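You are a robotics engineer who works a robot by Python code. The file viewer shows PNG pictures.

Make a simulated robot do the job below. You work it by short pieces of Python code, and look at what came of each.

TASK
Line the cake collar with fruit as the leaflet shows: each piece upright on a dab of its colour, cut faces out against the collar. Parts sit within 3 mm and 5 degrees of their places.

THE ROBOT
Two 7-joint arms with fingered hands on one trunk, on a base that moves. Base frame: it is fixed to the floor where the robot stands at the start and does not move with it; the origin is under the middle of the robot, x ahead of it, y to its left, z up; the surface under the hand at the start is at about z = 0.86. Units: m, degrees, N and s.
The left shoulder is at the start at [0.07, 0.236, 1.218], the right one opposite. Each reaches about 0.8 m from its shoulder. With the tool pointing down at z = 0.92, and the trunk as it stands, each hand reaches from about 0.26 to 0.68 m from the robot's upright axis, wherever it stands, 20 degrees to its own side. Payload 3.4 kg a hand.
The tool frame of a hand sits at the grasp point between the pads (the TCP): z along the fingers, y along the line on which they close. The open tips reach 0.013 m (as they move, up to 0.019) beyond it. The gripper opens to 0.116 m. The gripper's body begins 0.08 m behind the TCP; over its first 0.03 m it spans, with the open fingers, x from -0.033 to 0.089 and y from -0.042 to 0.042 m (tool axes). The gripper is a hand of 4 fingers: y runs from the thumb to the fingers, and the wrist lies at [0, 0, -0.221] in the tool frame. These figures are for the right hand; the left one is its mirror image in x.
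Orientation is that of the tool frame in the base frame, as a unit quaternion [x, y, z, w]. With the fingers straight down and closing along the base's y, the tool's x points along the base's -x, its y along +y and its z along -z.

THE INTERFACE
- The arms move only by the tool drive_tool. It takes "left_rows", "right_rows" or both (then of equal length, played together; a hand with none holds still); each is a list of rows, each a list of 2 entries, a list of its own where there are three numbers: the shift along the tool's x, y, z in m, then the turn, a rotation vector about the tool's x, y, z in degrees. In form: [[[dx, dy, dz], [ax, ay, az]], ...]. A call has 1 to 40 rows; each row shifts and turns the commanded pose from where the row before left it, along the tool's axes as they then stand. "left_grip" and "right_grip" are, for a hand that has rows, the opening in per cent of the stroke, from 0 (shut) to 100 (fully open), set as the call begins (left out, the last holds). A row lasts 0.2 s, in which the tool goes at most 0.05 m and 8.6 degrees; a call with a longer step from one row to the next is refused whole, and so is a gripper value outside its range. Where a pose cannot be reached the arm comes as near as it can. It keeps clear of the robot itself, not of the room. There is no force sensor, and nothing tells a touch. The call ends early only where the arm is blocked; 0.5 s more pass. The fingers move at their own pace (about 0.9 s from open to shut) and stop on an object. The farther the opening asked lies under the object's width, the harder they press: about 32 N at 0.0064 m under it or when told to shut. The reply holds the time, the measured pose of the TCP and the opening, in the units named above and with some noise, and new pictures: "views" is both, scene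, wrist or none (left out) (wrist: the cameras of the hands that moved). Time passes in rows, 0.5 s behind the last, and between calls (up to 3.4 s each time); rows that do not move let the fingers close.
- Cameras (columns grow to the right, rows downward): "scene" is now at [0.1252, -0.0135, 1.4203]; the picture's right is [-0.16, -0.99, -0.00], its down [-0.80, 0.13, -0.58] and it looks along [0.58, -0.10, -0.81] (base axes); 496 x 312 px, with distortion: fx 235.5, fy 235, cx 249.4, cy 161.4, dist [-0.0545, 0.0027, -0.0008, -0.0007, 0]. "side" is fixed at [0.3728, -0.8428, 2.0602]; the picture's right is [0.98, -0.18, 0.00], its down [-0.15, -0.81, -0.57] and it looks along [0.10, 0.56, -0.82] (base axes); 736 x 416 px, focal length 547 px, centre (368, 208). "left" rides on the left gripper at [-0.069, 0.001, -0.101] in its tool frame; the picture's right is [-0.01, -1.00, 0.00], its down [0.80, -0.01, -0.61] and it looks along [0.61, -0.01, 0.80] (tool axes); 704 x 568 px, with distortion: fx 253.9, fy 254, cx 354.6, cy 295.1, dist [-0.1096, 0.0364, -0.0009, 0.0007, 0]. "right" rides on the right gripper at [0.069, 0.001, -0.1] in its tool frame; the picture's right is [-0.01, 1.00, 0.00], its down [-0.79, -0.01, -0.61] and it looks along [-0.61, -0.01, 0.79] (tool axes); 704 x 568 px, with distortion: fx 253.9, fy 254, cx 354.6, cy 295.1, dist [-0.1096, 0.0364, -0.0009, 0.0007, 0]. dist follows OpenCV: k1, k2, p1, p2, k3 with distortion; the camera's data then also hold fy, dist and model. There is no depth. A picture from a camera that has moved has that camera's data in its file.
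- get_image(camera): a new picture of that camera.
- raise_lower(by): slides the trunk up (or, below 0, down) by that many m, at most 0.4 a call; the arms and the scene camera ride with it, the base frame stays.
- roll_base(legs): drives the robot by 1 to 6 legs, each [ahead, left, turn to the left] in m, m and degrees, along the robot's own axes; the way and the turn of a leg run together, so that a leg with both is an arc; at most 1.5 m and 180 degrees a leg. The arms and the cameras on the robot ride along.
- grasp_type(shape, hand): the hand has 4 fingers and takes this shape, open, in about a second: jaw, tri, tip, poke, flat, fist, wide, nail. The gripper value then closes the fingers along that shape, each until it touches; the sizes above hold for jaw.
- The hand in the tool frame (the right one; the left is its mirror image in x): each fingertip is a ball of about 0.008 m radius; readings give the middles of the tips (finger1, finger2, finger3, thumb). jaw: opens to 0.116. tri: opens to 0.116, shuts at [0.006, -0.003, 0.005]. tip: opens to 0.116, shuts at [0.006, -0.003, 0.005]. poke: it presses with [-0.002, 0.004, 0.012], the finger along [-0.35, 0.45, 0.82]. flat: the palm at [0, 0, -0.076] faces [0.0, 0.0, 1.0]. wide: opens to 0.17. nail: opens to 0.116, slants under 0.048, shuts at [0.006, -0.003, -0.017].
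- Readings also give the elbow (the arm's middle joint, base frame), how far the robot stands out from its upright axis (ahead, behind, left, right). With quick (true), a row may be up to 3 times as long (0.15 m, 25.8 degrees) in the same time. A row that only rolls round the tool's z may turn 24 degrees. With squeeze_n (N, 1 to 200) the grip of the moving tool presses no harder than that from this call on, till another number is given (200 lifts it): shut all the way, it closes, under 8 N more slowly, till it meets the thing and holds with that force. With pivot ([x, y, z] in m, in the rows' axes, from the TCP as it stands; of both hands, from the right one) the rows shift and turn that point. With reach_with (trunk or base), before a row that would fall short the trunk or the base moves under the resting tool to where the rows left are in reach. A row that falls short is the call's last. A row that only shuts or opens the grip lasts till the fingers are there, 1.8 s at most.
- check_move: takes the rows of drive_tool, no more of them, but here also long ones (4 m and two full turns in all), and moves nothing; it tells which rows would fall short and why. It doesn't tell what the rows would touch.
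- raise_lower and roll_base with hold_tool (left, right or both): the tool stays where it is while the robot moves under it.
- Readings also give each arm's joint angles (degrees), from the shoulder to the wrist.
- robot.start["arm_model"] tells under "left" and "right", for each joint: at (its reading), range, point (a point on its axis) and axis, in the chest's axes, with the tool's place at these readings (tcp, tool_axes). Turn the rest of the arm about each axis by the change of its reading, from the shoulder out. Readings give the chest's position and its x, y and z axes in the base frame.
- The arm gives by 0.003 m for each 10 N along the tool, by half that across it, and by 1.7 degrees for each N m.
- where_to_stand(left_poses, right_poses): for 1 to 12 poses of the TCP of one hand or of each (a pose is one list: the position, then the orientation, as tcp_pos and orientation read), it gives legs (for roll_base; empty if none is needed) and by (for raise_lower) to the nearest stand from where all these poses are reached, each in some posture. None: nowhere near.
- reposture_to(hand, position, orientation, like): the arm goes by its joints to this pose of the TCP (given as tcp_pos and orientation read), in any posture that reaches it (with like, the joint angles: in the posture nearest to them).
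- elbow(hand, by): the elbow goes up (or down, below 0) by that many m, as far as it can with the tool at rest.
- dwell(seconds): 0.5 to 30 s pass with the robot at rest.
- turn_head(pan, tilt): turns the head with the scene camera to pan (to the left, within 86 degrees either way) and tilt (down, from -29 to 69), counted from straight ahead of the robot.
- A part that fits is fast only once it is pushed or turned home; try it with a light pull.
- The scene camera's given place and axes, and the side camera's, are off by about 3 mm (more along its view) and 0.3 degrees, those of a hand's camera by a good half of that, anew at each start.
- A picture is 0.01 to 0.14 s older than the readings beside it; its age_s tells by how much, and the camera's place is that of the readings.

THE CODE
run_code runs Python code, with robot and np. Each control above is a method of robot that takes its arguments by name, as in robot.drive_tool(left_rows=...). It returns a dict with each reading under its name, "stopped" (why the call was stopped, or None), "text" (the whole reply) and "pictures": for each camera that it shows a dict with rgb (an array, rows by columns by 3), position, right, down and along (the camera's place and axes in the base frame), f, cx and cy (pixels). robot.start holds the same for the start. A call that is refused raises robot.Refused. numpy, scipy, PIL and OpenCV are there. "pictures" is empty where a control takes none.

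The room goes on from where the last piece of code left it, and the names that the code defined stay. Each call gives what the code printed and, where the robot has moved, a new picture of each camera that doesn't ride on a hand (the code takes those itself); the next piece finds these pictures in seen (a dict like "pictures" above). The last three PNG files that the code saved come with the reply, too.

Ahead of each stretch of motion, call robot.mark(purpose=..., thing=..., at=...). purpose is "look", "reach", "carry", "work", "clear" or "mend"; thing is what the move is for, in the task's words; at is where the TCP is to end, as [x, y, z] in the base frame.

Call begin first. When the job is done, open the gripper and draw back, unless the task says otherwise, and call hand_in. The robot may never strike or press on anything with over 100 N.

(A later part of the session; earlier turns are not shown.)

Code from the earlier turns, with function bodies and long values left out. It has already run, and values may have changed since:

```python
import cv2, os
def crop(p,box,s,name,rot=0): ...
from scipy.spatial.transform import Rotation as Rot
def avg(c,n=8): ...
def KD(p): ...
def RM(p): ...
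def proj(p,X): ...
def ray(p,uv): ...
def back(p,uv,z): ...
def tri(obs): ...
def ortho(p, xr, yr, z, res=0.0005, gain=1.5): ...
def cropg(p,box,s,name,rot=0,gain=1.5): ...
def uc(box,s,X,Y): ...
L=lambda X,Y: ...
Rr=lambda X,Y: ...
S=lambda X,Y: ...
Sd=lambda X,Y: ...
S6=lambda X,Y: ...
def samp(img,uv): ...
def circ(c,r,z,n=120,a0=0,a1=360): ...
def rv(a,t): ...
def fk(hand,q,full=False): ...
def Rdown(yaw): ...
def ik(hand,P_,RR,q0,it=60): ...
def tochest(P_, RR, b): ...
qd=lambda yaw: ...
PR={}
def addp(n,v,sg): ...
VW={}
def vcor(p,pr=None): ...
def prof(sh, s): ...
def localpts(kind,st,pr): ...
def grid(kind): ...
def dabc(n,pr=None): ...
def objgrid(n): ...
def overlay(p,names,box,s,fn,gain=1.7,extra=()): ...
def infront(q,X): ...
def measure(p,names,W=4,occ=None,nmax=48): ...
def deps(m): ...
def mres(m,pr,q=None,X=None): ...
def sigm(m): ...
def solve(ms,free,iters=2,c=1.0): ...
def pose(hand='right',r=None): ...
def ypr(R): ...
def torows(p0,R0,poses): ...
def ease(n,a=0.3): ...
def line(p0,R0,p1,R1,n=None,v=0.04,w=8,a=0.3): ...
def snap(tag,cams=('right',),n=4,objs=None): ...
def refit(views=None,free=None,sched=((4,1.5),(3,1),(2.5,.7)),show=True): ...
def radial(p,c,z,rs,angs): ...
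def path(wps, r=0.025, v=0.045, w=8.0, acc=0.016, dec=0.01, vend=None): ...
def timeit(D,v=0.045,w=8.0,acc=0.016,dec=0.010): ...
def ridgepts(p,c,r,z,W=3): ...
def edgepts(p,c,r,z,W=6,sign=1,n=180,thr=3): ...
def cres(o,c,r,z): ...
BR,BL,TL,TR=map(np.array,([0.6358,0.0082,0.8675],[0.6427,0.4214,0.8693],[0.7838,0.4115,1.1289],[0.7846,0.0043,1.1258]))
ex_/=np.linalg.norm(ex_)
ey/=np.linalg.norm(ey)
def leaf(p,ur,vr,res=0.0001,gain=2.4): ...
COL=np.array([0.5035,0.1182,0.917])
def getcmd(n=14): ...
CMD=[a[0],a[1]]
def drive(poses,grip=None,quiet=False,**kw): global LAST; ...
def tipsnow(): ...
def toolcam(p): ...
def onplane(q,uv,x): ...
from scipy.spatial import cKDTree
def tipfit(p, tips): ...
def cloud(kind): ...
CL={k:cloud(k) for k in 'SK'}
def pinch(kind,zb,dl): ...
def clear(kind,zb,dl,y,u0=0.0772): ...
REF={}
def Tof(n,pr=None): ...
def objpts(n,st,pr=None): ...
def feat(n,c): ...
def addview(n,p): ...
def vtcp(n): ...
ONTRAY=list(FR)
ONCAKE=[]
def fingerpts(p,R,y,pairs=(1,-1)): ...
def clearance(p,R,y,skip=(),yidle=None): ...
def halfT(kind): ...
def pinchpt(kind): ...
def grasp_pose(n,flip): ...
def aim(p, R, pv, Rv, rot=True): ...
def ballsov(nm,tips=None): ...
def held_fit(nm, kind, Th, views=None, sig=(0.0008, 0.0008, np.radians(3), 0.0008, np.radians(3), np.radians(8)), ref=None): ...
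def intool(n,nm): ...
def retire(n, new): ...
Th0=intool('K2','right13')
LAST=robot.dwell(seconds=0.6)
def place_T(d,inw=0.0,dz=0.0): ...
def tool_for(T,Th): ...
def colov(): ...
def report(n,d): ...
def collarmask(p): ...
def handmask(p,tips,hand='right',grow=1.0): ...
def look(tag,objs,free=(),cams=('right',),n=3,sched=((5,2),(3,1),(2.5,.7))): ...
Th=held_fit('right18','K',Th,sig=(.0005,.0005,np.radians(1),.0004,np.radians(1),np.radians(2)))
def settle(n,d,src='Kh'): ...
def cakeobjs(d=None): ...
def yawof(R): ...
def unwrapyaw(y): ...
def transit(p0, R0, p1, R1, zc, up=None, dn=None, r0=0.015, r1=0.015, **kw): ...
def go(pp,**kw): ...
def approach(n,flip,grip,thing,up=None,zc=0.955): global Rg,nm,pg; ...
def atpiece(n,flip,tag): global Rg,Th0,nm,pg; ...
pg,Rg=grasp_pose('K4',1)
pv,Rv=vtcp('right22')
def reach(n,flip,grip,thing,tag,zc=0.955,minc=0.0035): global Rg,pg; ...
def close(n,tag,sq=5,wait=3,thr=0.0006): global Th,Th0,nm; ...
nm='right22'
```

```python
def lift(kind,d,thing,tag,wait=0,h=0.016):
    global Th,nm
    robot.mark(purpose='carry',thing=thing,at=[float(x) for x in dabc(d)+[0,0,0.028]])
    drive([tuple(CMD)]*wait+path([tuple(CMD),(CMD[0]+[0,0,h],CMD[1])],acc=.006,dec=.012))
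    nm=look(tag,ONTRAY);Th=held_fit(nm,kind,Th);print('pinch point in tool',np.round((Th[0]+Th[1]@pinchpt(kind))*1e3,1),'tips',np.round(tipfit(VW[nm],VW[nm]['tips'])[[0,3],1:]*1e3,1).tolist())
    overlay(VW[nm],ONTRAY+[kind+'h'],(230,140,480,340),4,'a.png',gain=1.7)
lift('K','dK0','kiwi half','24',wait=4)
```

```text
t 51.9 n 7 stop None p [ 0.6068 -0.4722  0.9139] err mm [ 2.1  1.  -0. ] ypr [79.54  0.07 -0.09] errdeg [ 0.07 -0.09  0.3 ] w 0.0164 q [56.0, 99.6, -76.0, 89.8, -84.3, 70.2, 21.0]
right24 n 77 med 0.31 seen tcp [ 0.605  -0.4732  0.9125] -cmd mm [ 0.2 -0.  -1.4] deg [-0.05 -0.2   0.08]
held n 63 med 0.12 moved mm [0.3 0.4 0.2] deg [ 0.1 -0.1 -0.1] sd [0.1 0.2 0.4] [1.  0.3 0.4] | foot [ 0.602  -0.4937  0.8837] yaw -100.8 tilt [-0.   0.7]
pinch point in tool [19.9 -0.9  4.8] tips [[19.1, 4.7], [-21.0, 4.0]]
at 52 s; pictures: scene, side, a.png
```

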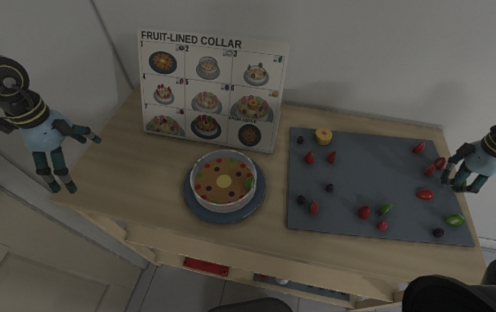

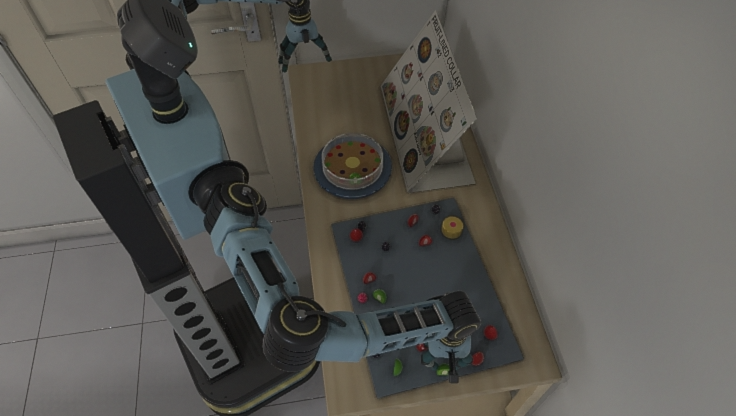

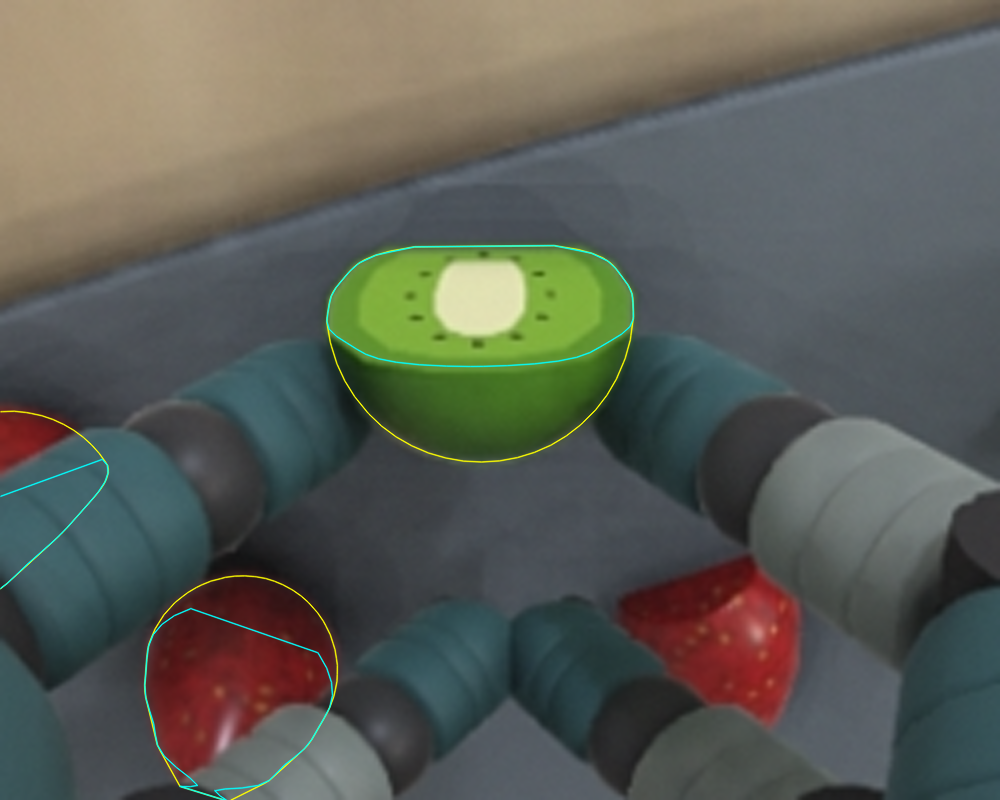

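```python
def carry(kind,d,tag,inw=0.004,dz=0.006,yopen=0.0215,minc=1.0,rise=0.050):
    global Th,nm
    ph,Rh=tool_for(place_T(d,inw,dz),Th);pt,Rt=tool_for(place_T(d,0.0008,0.0005),Th)
    print('hover',ph,ypr(Rh),clearance(ph,Rh,yopen),'final',clearance(pt,Rt,yopen))
    for h in (0,.005,.01,.02): assert all(v>minc for v in clearance(ph+[0,0,h],Rh,yopen).values())
    go(transit(*CMD,ph,Rh,pt[2]+rise,r0=.02,r1=.012,acc=.014,dec=.006))
    nm=look(tag,cakeobjs(d));Th=held_fit(nm,kind,Th,sig=(.0006,.0006,np.radians(1.5),.0004,np.radians(1),np.radians(2)));report(kind+'h',d)
    print('pinch point in tool',np.round((Th[0]+Th[1]@pinchpt(kind))*1e3,1))
    overlay(VW[nm],cakeobjs()+[kind+'h'],(200,120,510,400),3.5,'a.png',gain=1.7,extra=colov())
carry('K','dK0','25')
```

```text
hover [0.548  0.1136 0.9211] [176.26   0.25   0.74] {'collar': 4.9} final {'collar': 1.0}
t 57.5 n 21 stop None p [0.549  0.114  0.9211] err mm [ 1.   0.4 -0. ] ypr [175.99   0.37   0.79] errdeg [ 0.12 -0.06 -0.27] w 0.0 q [70.9, 15.7, -78.8, 82.1, -110.0, 92.5, -1.5]
right25 n 83 med 0.08 seen tcp [0.548  0.1136 0.9216] -cmd mm [0.  0.  0.5] deg [ 0.07 -0.18 -0.07]
Traceback (most recent call last):
  File "code45", line 11, in <module>
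    carry('K','dK0','25')
    ~~~~~^^^^^^^^^^^^^^^^
  File "code45", line 8, in carry
    nm=look(tag,cakeobjs(d));Th=held_fit(nm,kind,Th,sig=(.0006,.0006,np.radians(1.5),.0004,np.radians(1),np.radians(2)));report(kind+'h',d)
                                ~~~~~~~~^^^^^^^^^^^^^^^^^^^^^^^^^^^^^^^^^^^^^^^^^^^^^^^^^^^^^^^^^^^^^^^^^^^^^^^^^^^^^^^^
  File "code31", line 9, in held_fit
    t,R=Tof(n);r=np.concatenate([m['r'] for m in ms]);Tn=(Rv.T@(t-pv),Rv.T@R)
                 ~~~~~~~~~~~~~~^^^^^^^^^^^^^^^^^^^^^^
ValueError: need at least one array to concatenate
at 57 s; pictures: scene, side
```

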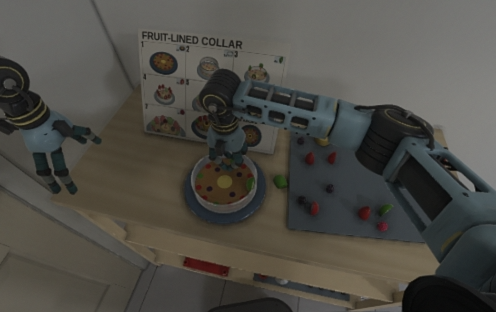

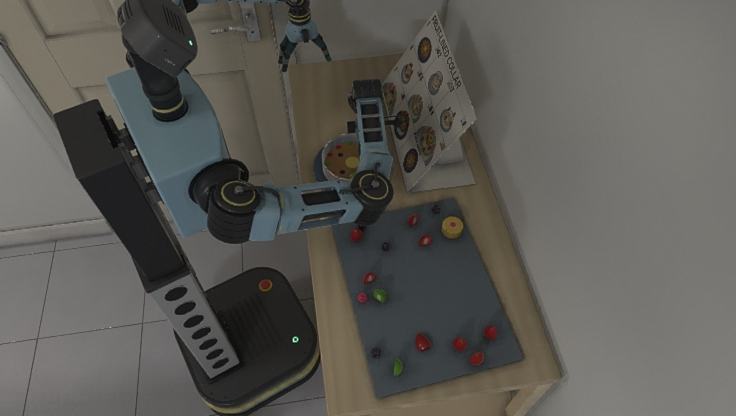

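```python
snap('25',('scene','side','left'),8,[])
overlay(VW['right25'],cakeobjs()+ONTRAY,(0,0,704,430),2,'a.png',gain=1.8,extra=colov())
overlay(VW['scene25'],cakeobjs()+ONTRAY,(180,130,350,240),8,'b.png',gain=1.8)
overlay(VW['side25'],ONTRAY,(320,170,520,400),5,'c.png',gain=1.8);
```

```text
at 57 s; pictures: a.png, b.png, c.png
```

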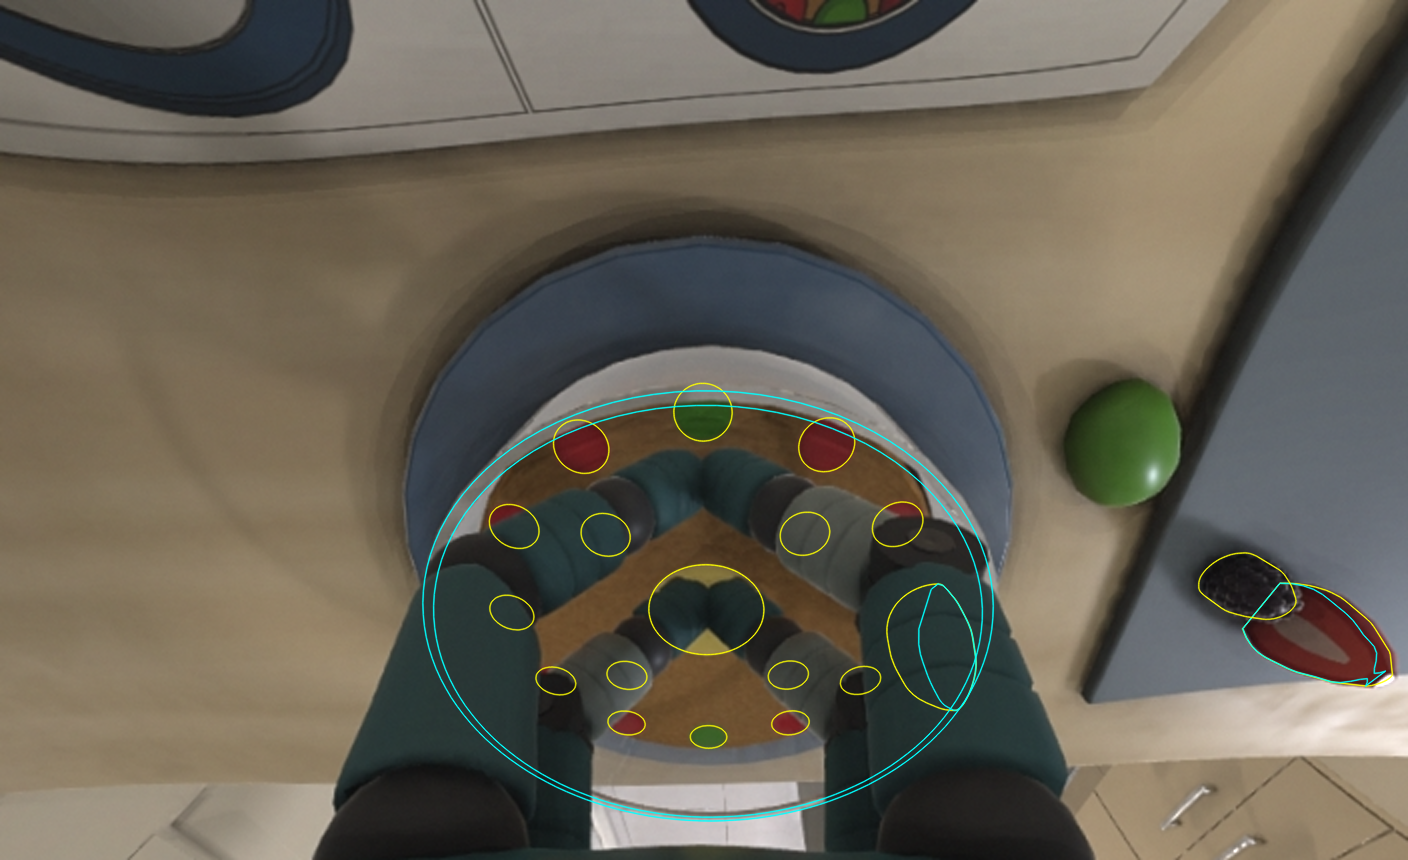

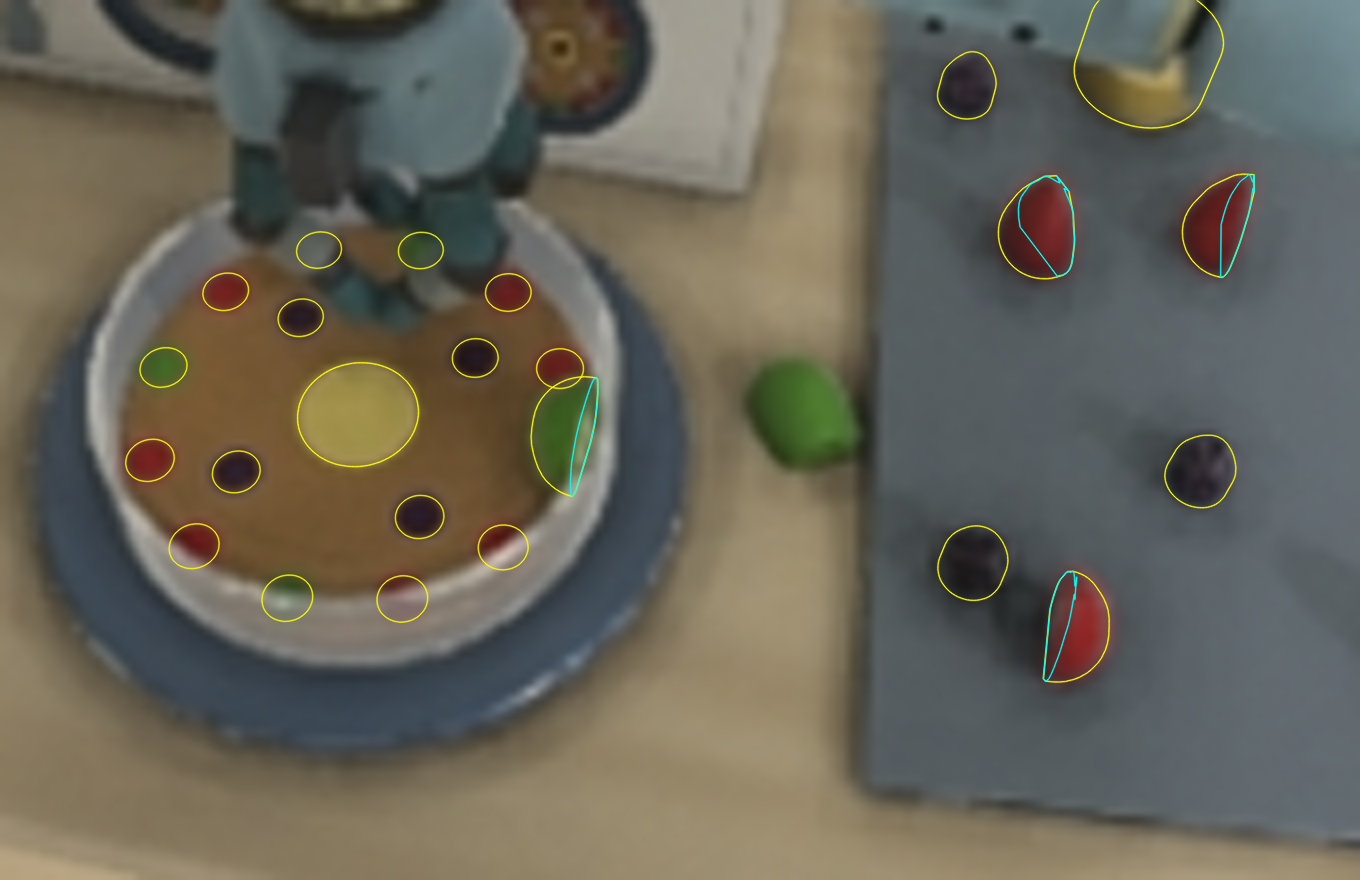

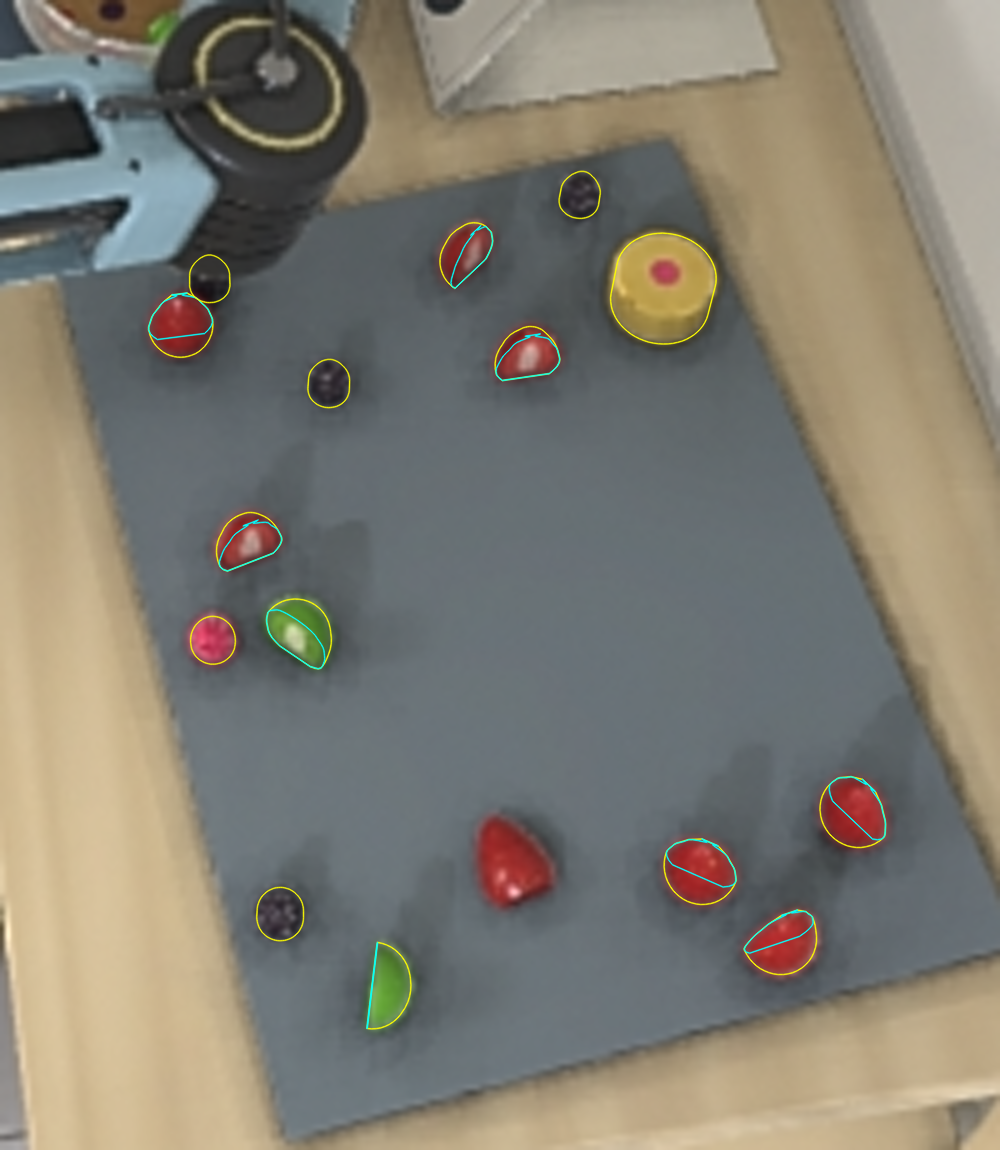

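```python
def toolgrid(p,P_,R,xs,zs,y=0):
    o=[]
    for x in xs: o.append((P_+np.array([[x,y,zs[0]],[x,y,zs[-1]]])@R.T,(255,255,0) if abs(x)>1e-6 else (255,0,0)))
    for z in zs: o.append((P_+np.array([[xs[0],y,z],[xs[-1],y,z]])@R.T,(0,255,255)))
    return o
S0=robot.start
PL,RL=np.array(S0['left_tcp_pos']),Rot.from_quat(S0['left_orientation']).as_matrix()
PRr,RRr=np.array(S0['right_tcp_pos']),Rot.from_quat(S0['right_orientation']).as_matrix()
overlay(VW['side0'],[],(270,0,360,130),9,'a.png',gain=1.9,extra=toolgrid(None,PL,RL,np.arange(-.1,.101,.02),np.arange(-.26,.001,.02)))
overlay(VW['scene2'],[],(0,40,120,200),7,'b.png',gain=2.2,extra=toolgrid(None,*VW['left2']['tcp'],np.arange(-.1,.101,.02),np.arange(-.26,.001,.02)))
overlay(VW['scene0'],[],(380,0,496,170),7,'c.png',gain=2.0,extra=toolgrid(None,PRr,RRr,np.arange(-.1,.101,.02),np.arange(-.26,.001,.02)));
```

```text
at 57 s; pictures: a.png, b.png, c.png
```

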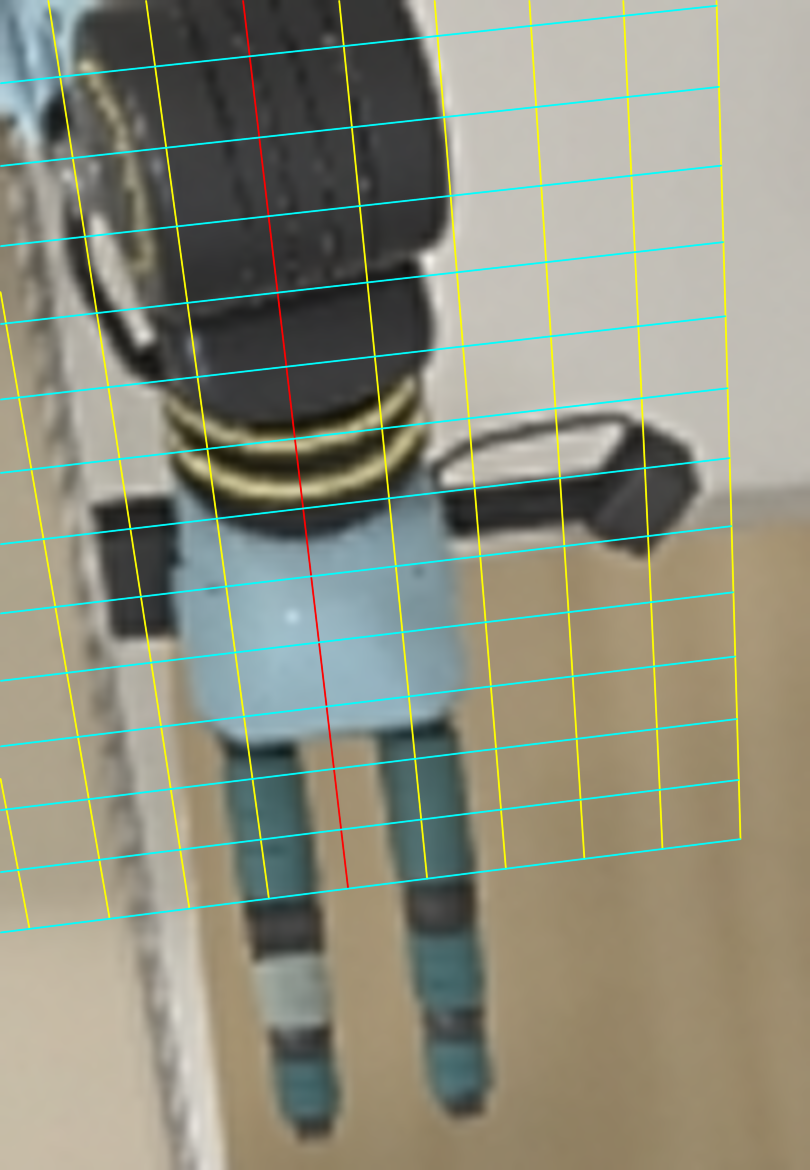

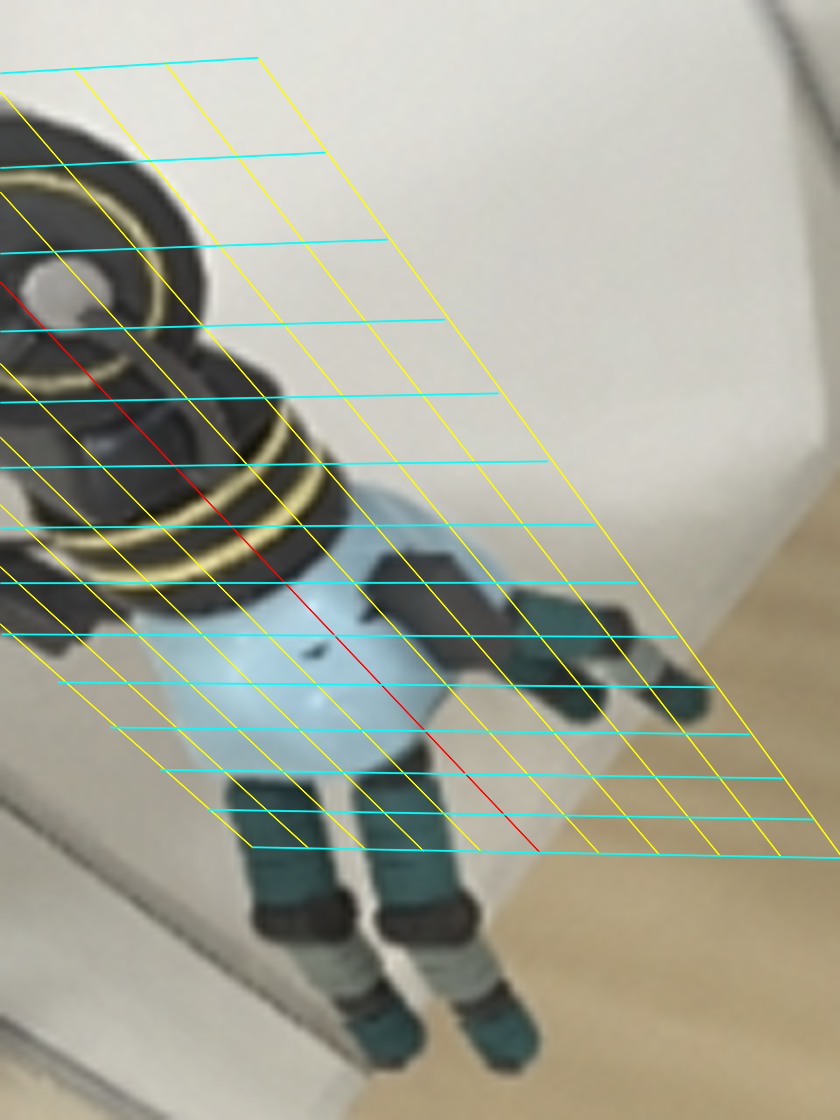

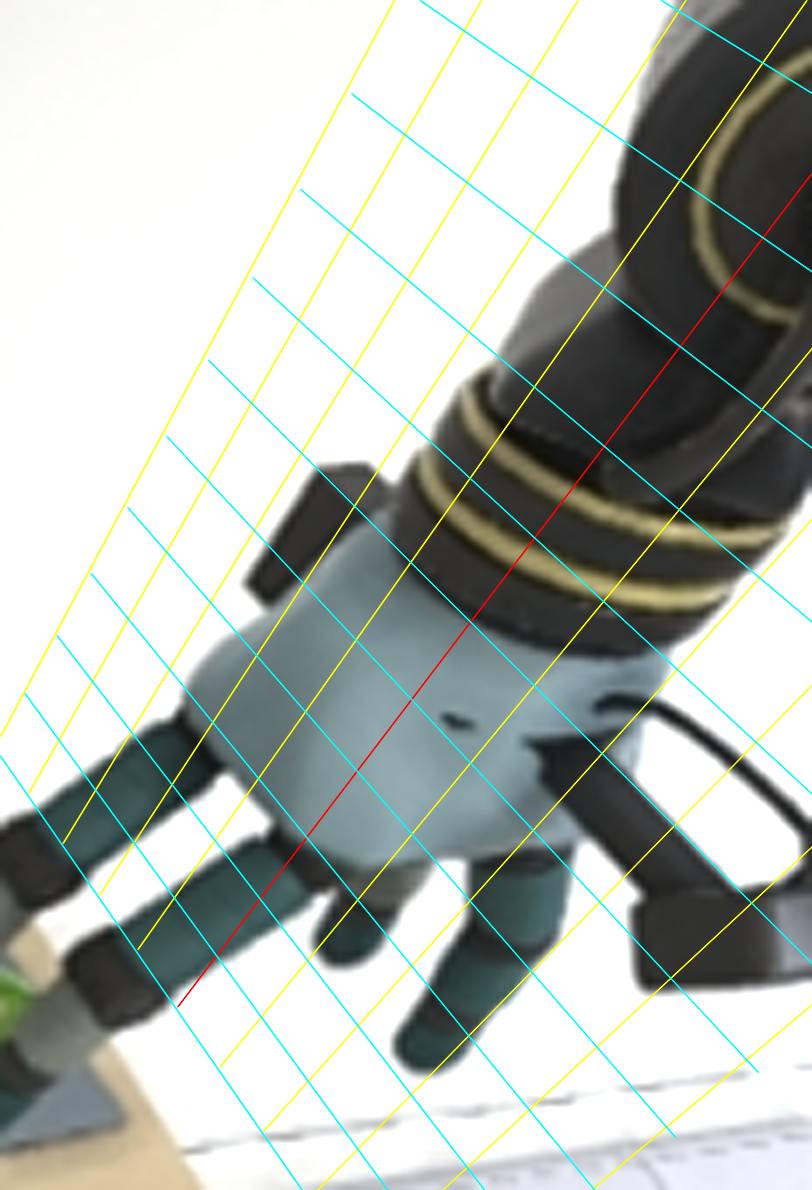

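```python
def lying(n,x,y,a,zg,sz=.002):
    REF[n]=np.array([halfT(n[0]),0,0.02]);o=np.array([x,y,zg])-rv([0,0,1],np.radians(a))@REF[n]
    addp(n,[o[0],o[1],np.radians(a),o[2],0,np.pi/2],[.01,.01,.5,sz,1e-3,1e-3])
def lyinfo(n):
    t,R=Tof(n);print(n,'face centre',t+R@REF[n],'tip dir',round(np.degrees(PR[n][2]),1))
print(tri([(vcor(VW['right25']),np.array([1123,443])/2),(vcor(VW['scene25']),uc((180,130),8,803,413))]))
lying('Kl',0.540,-0.022,50,0.860);lying('Sl',0.574,-0.414,103,PR['ztray'][0],.0002)
VW['right25']['objs']=cakeobjs()+['Kl','B1','S1']
VW['scene25']['objs']=['dY','dB0','dB1','dB2','dB3','dK3','dS2','dS4','Kp9','Kl','S1','S2','S3','B1','B2','B3','S4','K1','R']
VW['side25']['objs']=[k for k in ONTRAY if k!='B1']+['Sl']
VW['scene22']['objs']=[k for k in ONTRAY if k not in('S7',)]+['Sl']
for n in ['right23','right24']: VW[n]['objs']=VW[n]['objs']+['Sl']
vs=['right25','scene25','side25','scene22','right23','right24']
ms,s_=refit(vs,['Kl','Sl']+['v_'+v for v in vs],((7,3),(5,2),(3,1),(2.5,.7),(2.5,.7)))
lyinfo('Kl');lyinfo('Sl');print(s_['Kl'],s_['Sl'])
overlay(VW['right25'],['Kl'],(480,150,660,320),5,'a.png',gain=1.8)
overlay(VW['scene25'],['Kl'],(250,150,320,210),12,'b.png',gain=1.8)
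overlay(VW['side25'],['Sl'],(400,320,450,365),16,'c.png',gain=1.8);
```

```text
(array([ 0.548 , -0.0278,  0.8633]), [array([-0.8,  0.3]), array([ 0.1, -0.1])])
right25 210 0.2 | scene25 262 0.23 | side25 292 0.23 | scene22 274 0.23 | right23 82 0.37 | right24 90 0.28 | 
Kl face centre [ 0.5485 -0.0258  0.8617] tip dir 29.6
Sl face centre [ 0.5745 -0.4156  0.8684] tip dir 101.0
[0.0003 0.0006 0.0224 0.0006 0.001  0.001 ] [0.0002 0.0002 0.0208 0.0002 0.001  0.001 ]
at 57 s; pictures: a.png, b.png, c.png
```

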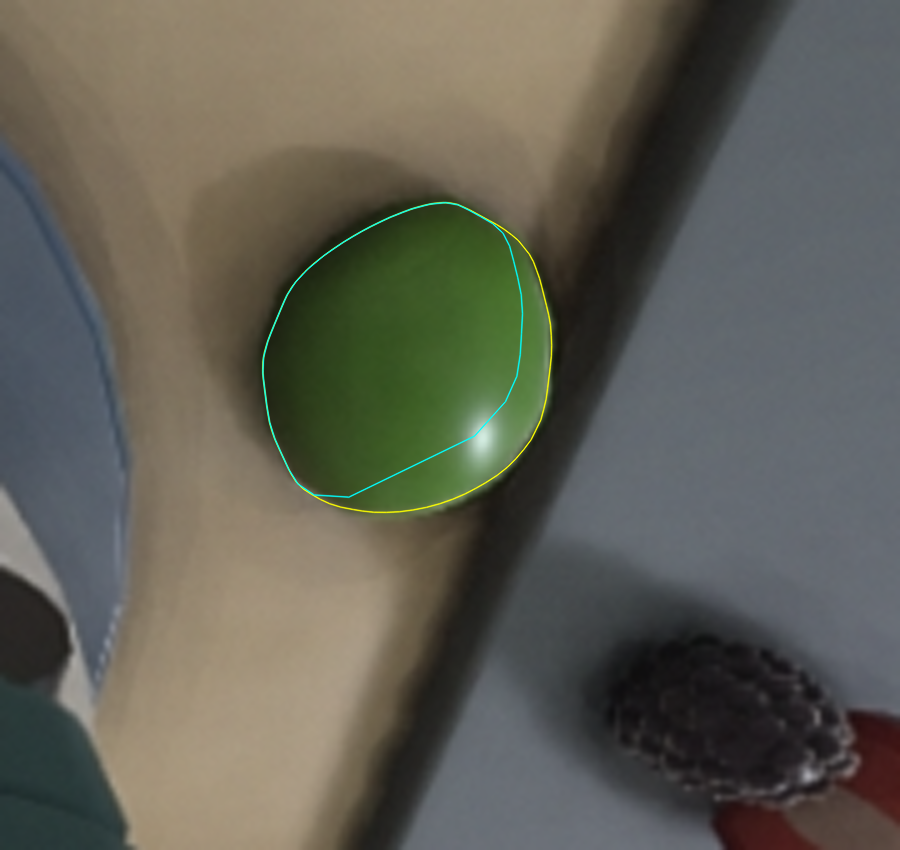

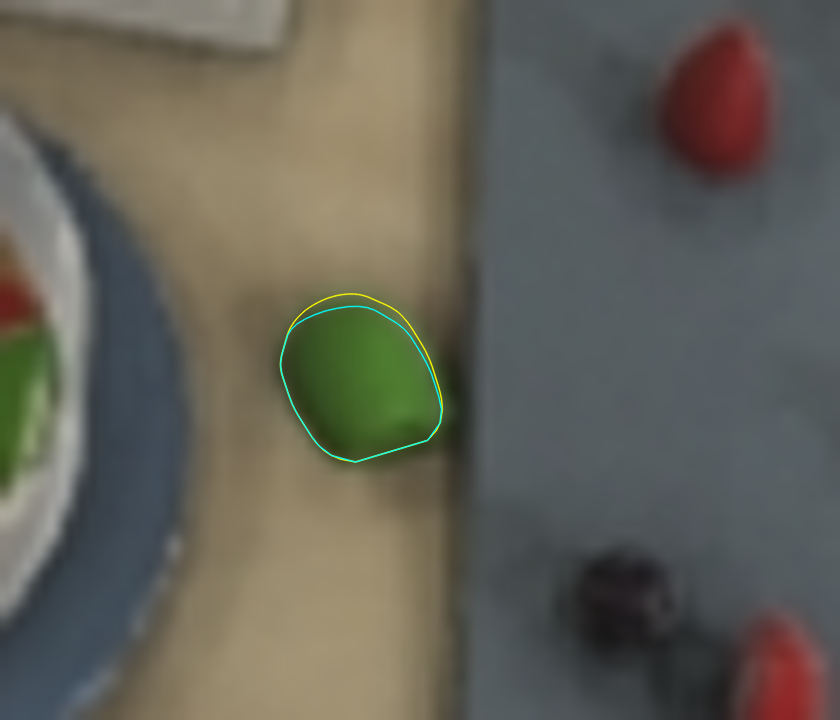

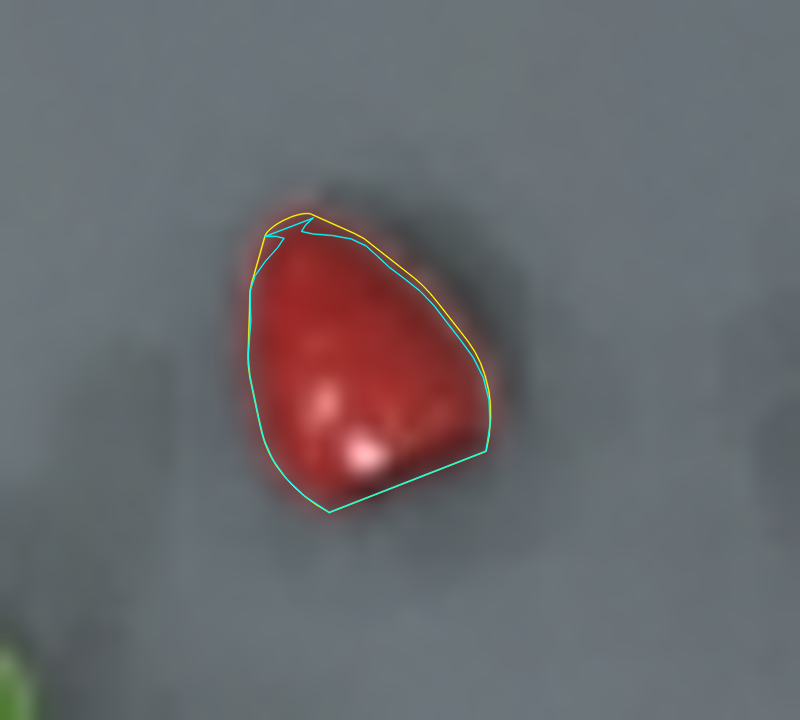

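```python
ZT=0.8612
def Rl(yaw,beta=0,gam=0): return Rdown(yaw)@rv([0,1,0],np.radians(beta))@rv([1,0,0],np.radians(gam))
def fingerchain(y,sx,sy):
    kn=np.array([0.0535+(y-0.032)*0.33,-0.040-(y-0.032)*0.05]);t=np.array([y,0.0045]);b=np.array([0.028,-0.075])
    inc=np.radians(np.clip(21+(0.032-y)*700,-5,40));j=t+0.0195*np.array([np.sin(inc),-np.cos(inc)])
    o=[(t+(j-t)*u,0.008) for u in np.linspace(0,1,9)]+[(j+(kn-j)*u,0.0088+.002*u) for u in np.linspace(0,1,9)]+[(kn+(b-kn)*u,0.0125) for u in np.linspace(0,1,7)]
    return np.array([[.019*sx,sy*a[0],a[1],r] for a,r in o])
BODY=np.array([[x,y,z,.008] for x in(-.025,0,.025) for y in(-.034,0,.034) for z in(-.082,-.1,-.118)]+[[-.044,y,z,.007] for y in(-.006,.006) for z in(-.091,-.105,-.119)]+[[x,0,-.112,.008] for x in(.04,.055)]+[[.074,0,-.108,.018]]+[[0,0,z,.035] for z in(-.14,-.16,-.18)]+[[0,0,-.221,.058]])
def handpts(p,R,y,act=0,yidle=None):
    F=[fingerchain(y,sx,sy) for sx in(1,-1) for sy in(1,-1)]
    if act: F+=[fingerchain(yy,-act,sy) for yy in np.linspace(.007,y,4) for sy in(1,-1)]
    F=np.concatenate(F+[BODY]);return np.c_[p+F[:,:3]@R.T,F[:,3]]
TRAY=np.array([[0.4206,-0.0625],[0.4529,-0.5173],[0.7887,-0.4919],[0.7525,-0.0362]])
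def objcloud(n):
    if n[0] in 'SK':
        t,Rr=Tof(n);return (CL[n[0]][::5]+[halfT(n[0]),0,0])@Rr.T+t
    if n[0]=='Y':
        st=np.array(np.meshgrid(np.linspace(0,1,10),np.linspace(0,6.28,80))).reshape(2,-1).T;X=objpts(n,st);top=X[st[:,0]==1];c=top.mean(0)
        return np.concatenate([X]+[c+(top-c)*u for u in np.linspace(0,1,10)])
    return objpts(n,objgrid(n))
_oc={}
def otree(n):
    k=(n,PR[n].tobytes())
    if k not in _oc: _oc[k]=cKDTree(objcloud(n))
    return _oc[k]
def ptsclear(F,skip=(),lim=.015):
    out={};X,r=F[:,:3],F[:,3]
    for n in ONTRAY+ONCAKE:
        if n in skip or np.linalg.norm(X[:,:2]-PR[n][:2],axis=1).min()>.12: continue
        out[n]=(otree(n).query(X)[0]-r).min()
    rr=np.linalg.norm(X[:,:2]-COL[:2],axis=1);rc=np.linalg.norm(X[:,:2]-PR['cake'][:2],axis=1);h=lambda d,z:(np.hypot(np.clip(d,0,1),np.clip(X[:,2]-z,0,1))-r).min()
    out['collar']=h(np.abs(rr-.0818)-.0017,COL[2]);out['sponge']=h(rc-.079,PR['cake'][2]);out['plate']=h(rc-.108,.875);out['table']=h(0*rc,ZT)
    out['tray']=h(np.array([-cv2.pointPolygonTest((TRAY*1e3).astype(np.float32),(float(a*1e3),float(b*1e3)),True)/1e3 for a,b in X[:,:2]]),PR['ztray'][0])
    out['leaf']=(np.hypot(np.clip((X-BR)@np.cross(ex_,ey),0,1),np.clip((X-BR)@ex_,0,1))-r).min()
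    return {k:round(float(v)*1e3,1) for k,v in sorted(out.items(),key=lambda kv:kv[1]) if v<lim}
def clearance(p,R,y,skip=(),act=0): return ptsclear(handpts(p,R,y,act),skip)
def pathclear(pp,y,held=None,skip=(),act=0,lim=.015):
    out={};prev=tuple(CMD)
    for p,R in pp:
        for u in (.33,.66,1):
            pu=prev[0]+(p-prev[0])*u;Ru=prev[1]@Rot.from_rotvec(u*Rot.from_matrix(prev[1].T@R).as_rotvec()).as_matrix()
            cs=[('',ptsclear(handpts(pu,Ru,y,act),skip,lim))]
            if held is not None:
                kind,T=held;X=(localpts(kind,grid(kind)[::3],PR)@T[1].T+T[0])@Ru.T+pu;cs.append(('*',ptsclear(np.c_[X,0*X[:,0]],skip,lim)))
            for s_,c in cs:
                for k,v in c.items(): out[s_+k]=min(v,out.get(s_+k,99))
        prev=(p,R)
    return dict(sorted(out.items(),key=lambda kv:kv[1]))
ONTRAY+=['Kl','Sl']
BF,BB=np.array([0.019,0,0.0045]),np.array([-0.019,0,0.0045])
def endpinch():
    t,Rp=Tof('Kl');R=Rl(np.degrees(PR['Kl'][2])+90,20);X=t+Rp@[halfT('K')-0.0092,0,0.019];return X-R@BB,R
pg,Rg=endpinch();print(pg,ypr(Rg),clearance(pg,Rg,0.0325,act=-1))
pp=transit(*CMD,pg+[0,0,0.025],Rg,0.962,up=np.array([-.004,0,0]),r0=.012,r1=.02)
print(len(pp),pathclear(pp,0.0325),robot.check_move(right_rows=torows(*CMD,pp))['text'][:100])
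```

```text
[ 0.5557 -0.0405  0.8816] [119.63  -0.    20.  ] {'table': 1.7, 'tray': 4.5, 'Kl': 5.4}
13 {'collar': 1.0} every row is in reach
right fingertips at the last pose, as now bent (base frame): [[0.561, -0.059,
at 57 s; pictures: scene, side
```

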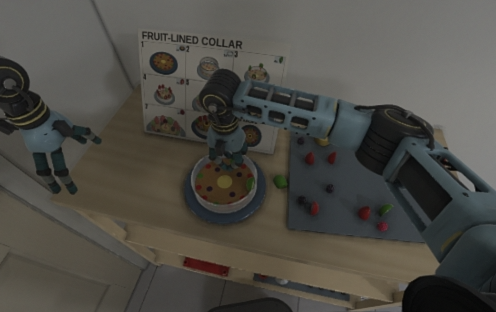

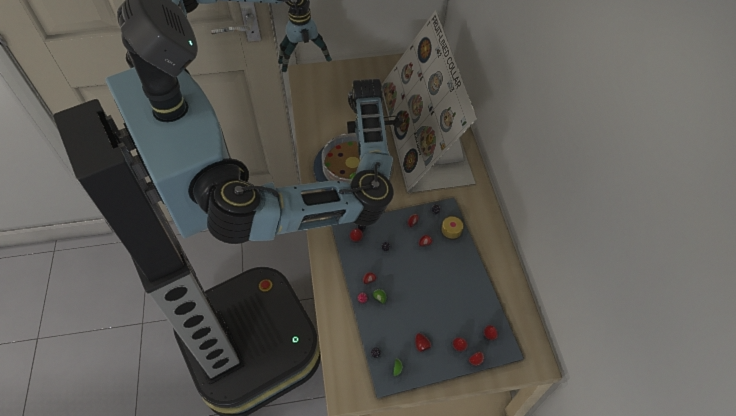

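```python
p0,R0=CMD
pp=path([(p0,R0),(p0+[-.008,0,.012],R0),(p0+[-.008,-.005,.042],R0),([pg[0],pg[1],0.962],Rg),(pg+[0,0,0.025],Rg)],r=[0,.006,.012,.02,0],acc=.012,dec=.008)
c=pathclear(pp,0.0325);print(len(pp),c);assert min(c.values())>1.5
robot.mark(purpose='mend',thing='fallen kiwi half',at=[float(x) for x in pg])
go(pp,grip=42,squeeze_n=200)
nm=look('26',cakeobjs()+ONTRAY)
vs=['right25','scene25','right26'];ms,s_=refit(vs,['Kl']+['v_'+v for v in vs],((7,3),(5,2),(3,1),(2.5,.7),(2.5,.7)));lyinfo('Kl');print(s_['Kl'])
overlay(VW[nm],cakeobjs()+ONTRAY,(200,180,510,430),4.5,'a.png',gain=1.7);
```

```text
14 {'collar': 1.5}
Traceback (most recent call last):
  File "code50", line 4, in <module>
    c=pathclear(pp,0.0325);print(len(pp),c);assert min(c.values())>1.5
                                                   ^^^^^^^^^^^^^^^^^^^
AssertionError
at 57 s; pictures: none, as the robot has not moved
```

```python
assert min(pathclear(pp[:1],0.012).values())>4
robot.mark(purpose='mend',thing='fallen kiwi half',at=[float(x) for x in pg])
go(pp,grip=42,squeeze_n=200)
nm=look('26',cakeobjs()+ONTRAY)
vs=['right25','scene25','right26'];ms,s_=refit(vs,['Kl']+['v_'+v for v in vs],((7,3),(5,2),(3,1),(2.5,.7),(2.5,.7)));lyinfo('Kl');print(s_['Kl'])
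overlay(VW[nm],cakeobjs()+ONTRAY,(200,180,510,430),4.5,'a.png',gain=1.7);
```

```text
t 60.7 n 14 stop None p [ 0.5556 -0.0407  0.907 ] err mm [-0.1 -0.2  0.4] ypr [119.41  -0.11  19.67] errdeg [ 0.24  0.26 -0.22] w 0.0488 q [80.7, 34.3, -97.4, 104.1, -109.8, 97.3, 62.6]
right26 n 225 med 0.33 seen tcp [ 0.5555 -0.0401  0.9072] -cmd mm [-0.2  0.3  0.6] deg [ 0.35  0.11 -0.12]
right25 210 0.21 | scene25 262 0.23 | right26 226 0.28 | 
Kl face centre [ 0.5488 -0.0262  0.861 ] tip dir 31.0
[0.0001 0.0001 0.013  0.0002 0.001  0.001 ]
at 61 s; pictures: scene, side, a.png
```

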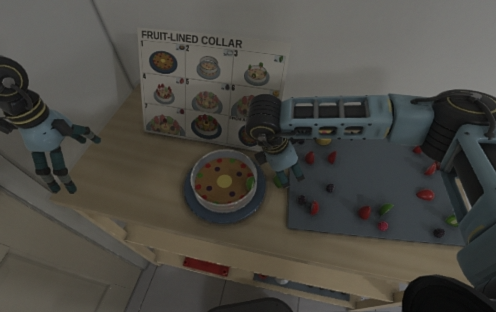

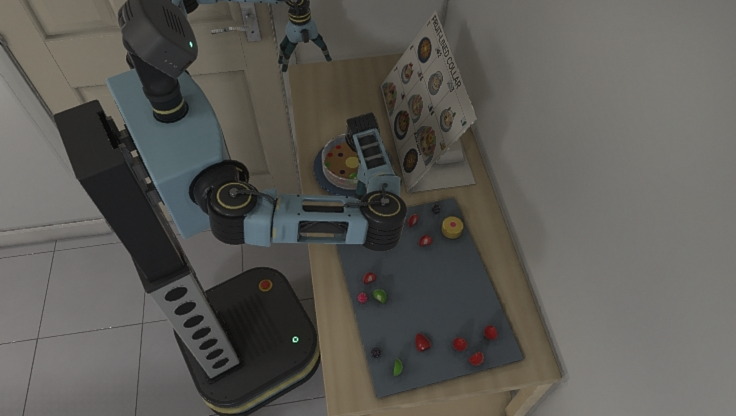

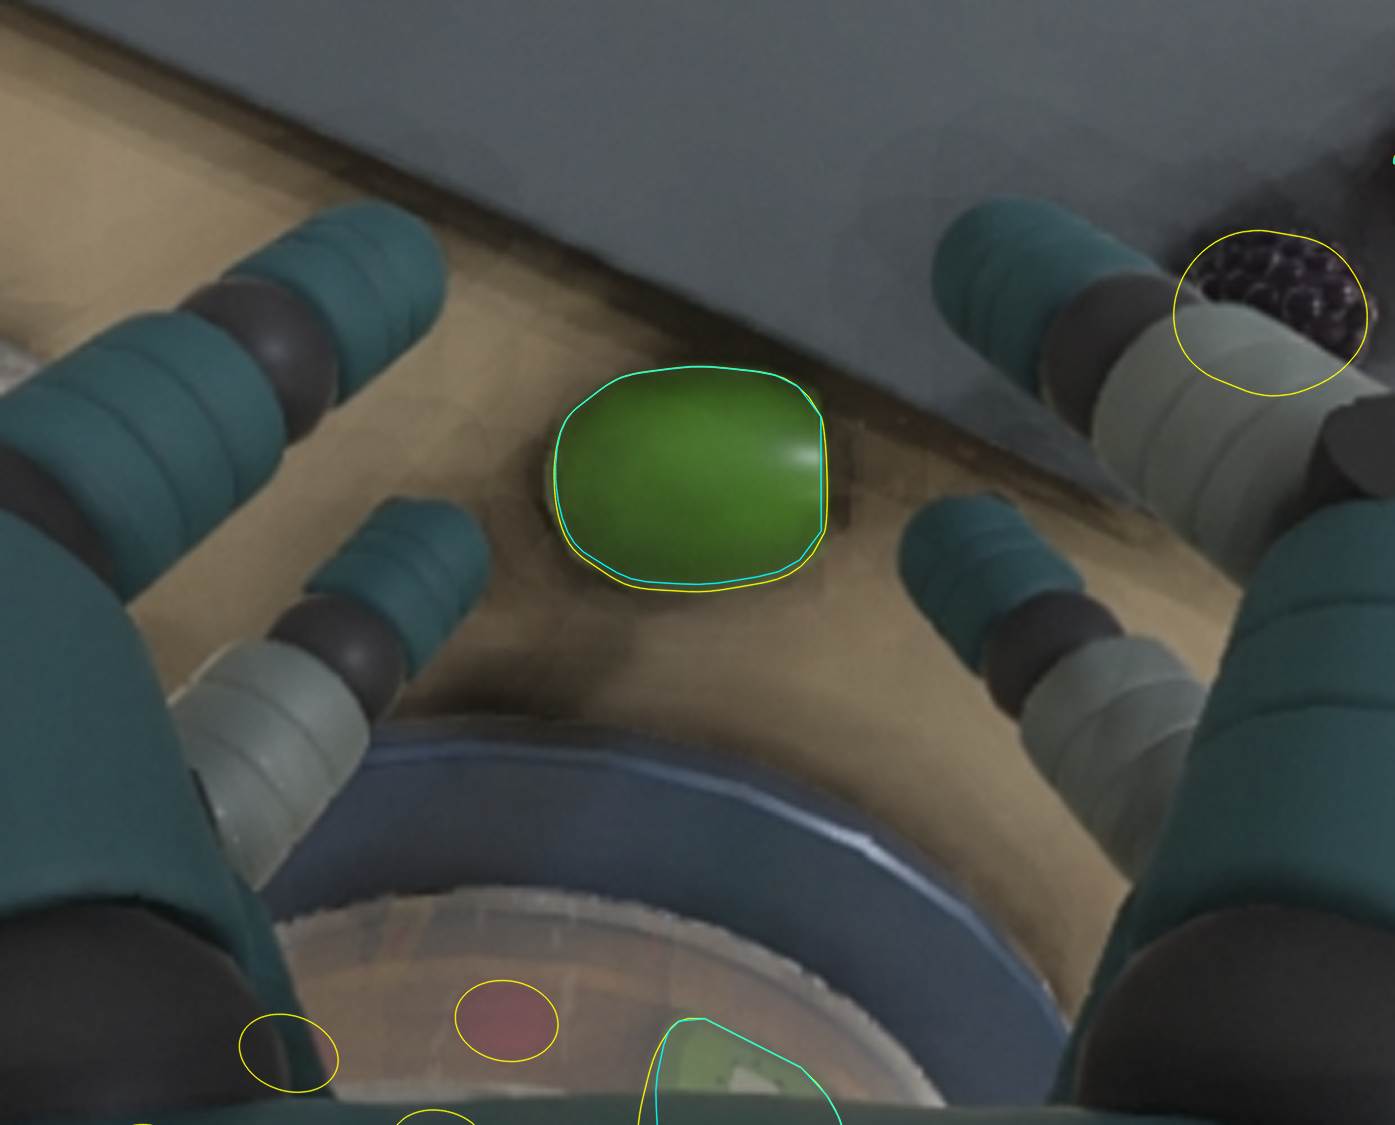

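```python
ZT=0.861
def endpinch():
    t,Rp=Tof('Kl');R=Rl(np.degrees(PR['Kl'][2])+90,20);X=t+Rp@[halfT('K')-0.0094,0,0.0195];return X-R@BB,R
pg,Rg=endpinch();c=clearance(pg,Rg,0.0325,act=-1);print(pg,c);assert min(c.values())>1
go(path([tuple(CMD),(pg,Rg)],acc=.008,dec=.005))
nm=look('27',cakeobjs()+ONTRAY);pv,Rv=vtcp(nm);e=pg-pv;print('off tool',np.round(Rg.T@-e*1e3,1),'z',-e[2])
def shut(e,sq,n=9,thr=0.0007):
    p1=CMD[0]+(e if np.abs(e).max()>thr else 0)
    drive([(p1,CMD[1])]*n,grip=0,squeeze_n=sq);print(LAST['right_fingertips'])
shut(e,4)
ONTRAY.remove('Kl');Tw=Tof('Kl')
nm=look('28',cakeobjs()+ONTRAY);pv,Rv=vtcp(nm);Th=(Rv.T@(Tw[0]-pv),Rv.T@Tw[1])
def held2(nm,kind,Th,ref,sig=(.0008,.0008,.0008,3,3,3)):
    # free pose of a held piece, any attitude; fitted in the piece's own axes
    pv,Rv=vtcp(nm);n=kind+'g';BASE[n]=(pv+Rv@Th[0],Rv@Th[1]);REF[n]=np.array(ref,float);addp(n,np.zeros(7),list(sig[:3])+list(np.radians(sig[3:]))+[1])
    for W,c in ((7,3),(5,2),(3,1),(2.5,.7),(2.5,.7)):
        ms=measure(VW[nm],[n],W,occ=[k for k in VW[nm]['objs'] if k[0]!='d'],nmax=90)
        if not ms: print('PIECE NOT SEEN');return None
        s_=solve(ms,[n],2,c)
    t,R=Tof(n);r=np.concatenate([m['r'] for m in ms])
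    print('held n',len(r),'med',round(float(np.median(np.abs(r))),2),'moved mm',np.round(PR[n][:3]*1e3,1),'deg',np.round(np.degrees(PR[n][3:6]),1),'sd',np.round(s_[n][:3]*1e3,1),np.round(np.degrees(s_[n][3:6]),1))
    return Rv.T@(t-pv),Rv.T@R
BASE={}
_Tof0=Tof
def Tof(n,pr=None):
    pr=pr or PR;v=pr[n]
    if len(v)!=7: return _Tof0(n,pr)
    t0,R0=BASE[n];R=R0@Rot.from_rotvec(v[3:6]).as_matrix();return t0+R0@(REF[n]+v[:3])-R@REF[n],R
Th=held2(nm,'K',Th,[0,0,.02])
overlay(VW[nm],ONTRAY+['Kg'],(230,200,480,400),5,'a.png',gain=1.7);
```

```text
[ 0.5568 -0.0404  0.8811] {'table': 1.4, 'tray': 3.6, 'Kl': 5.0}
t 62.0 n 5 stop None p [ 0.5563 -0.0409  0.8804] err mm [-0.5 -0.5 -0.7] ypr [120.98  -0.05  20.02] errdeg [-0.04  0.04  0.  ] w 0.0488 q [78.5, 33.6, -99.3, 102.6, -112.7, 94.5, 61.6]
right27 n 185 med 0.3 seen tcp [ 0.5562 -0.0405  0.8815] -cmd mm [-0.6 -0.   0.4] deg [ 0.17 -0.06  0.06]
off tool [-0.1  0.5 -0.5] z 0.00039930381682351523
t 68.8 n 9 stop None p [ 0.5563 -0.0409  0.8805] err mm [-0.5 -0.5 -0.6] ypr [120.98  -0.05  20.02] errdeg [-0.04  0.04  0.  ] w 0.0094 q [78.5, 33.6, -99.3, 102.6, -112.8, 94.5, 61.6]
[[0.0188, 0.0069, 0.0045], [-0.019, 0.0251, 0.0057], [-0.0188, -0.0249, 0.0048], [0.0196, -0.0056, 0.0041]]
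right28 n 158 med 0.33 seen tcp [ 0.5562 -0.0405  0.8814] -cmd mm [-0.5 -0.1  0.2] deg [ 0.14 -0.07  0.08]
held n 44 med 0.22 moved mm [-0.5 -0.1 -0.5] deg [-0.4  0.9 -1.6] sd [0.5 0.2 0.3] [1.3 2.  1.8]
at 69 s; pictures: scene, side, a.png
```

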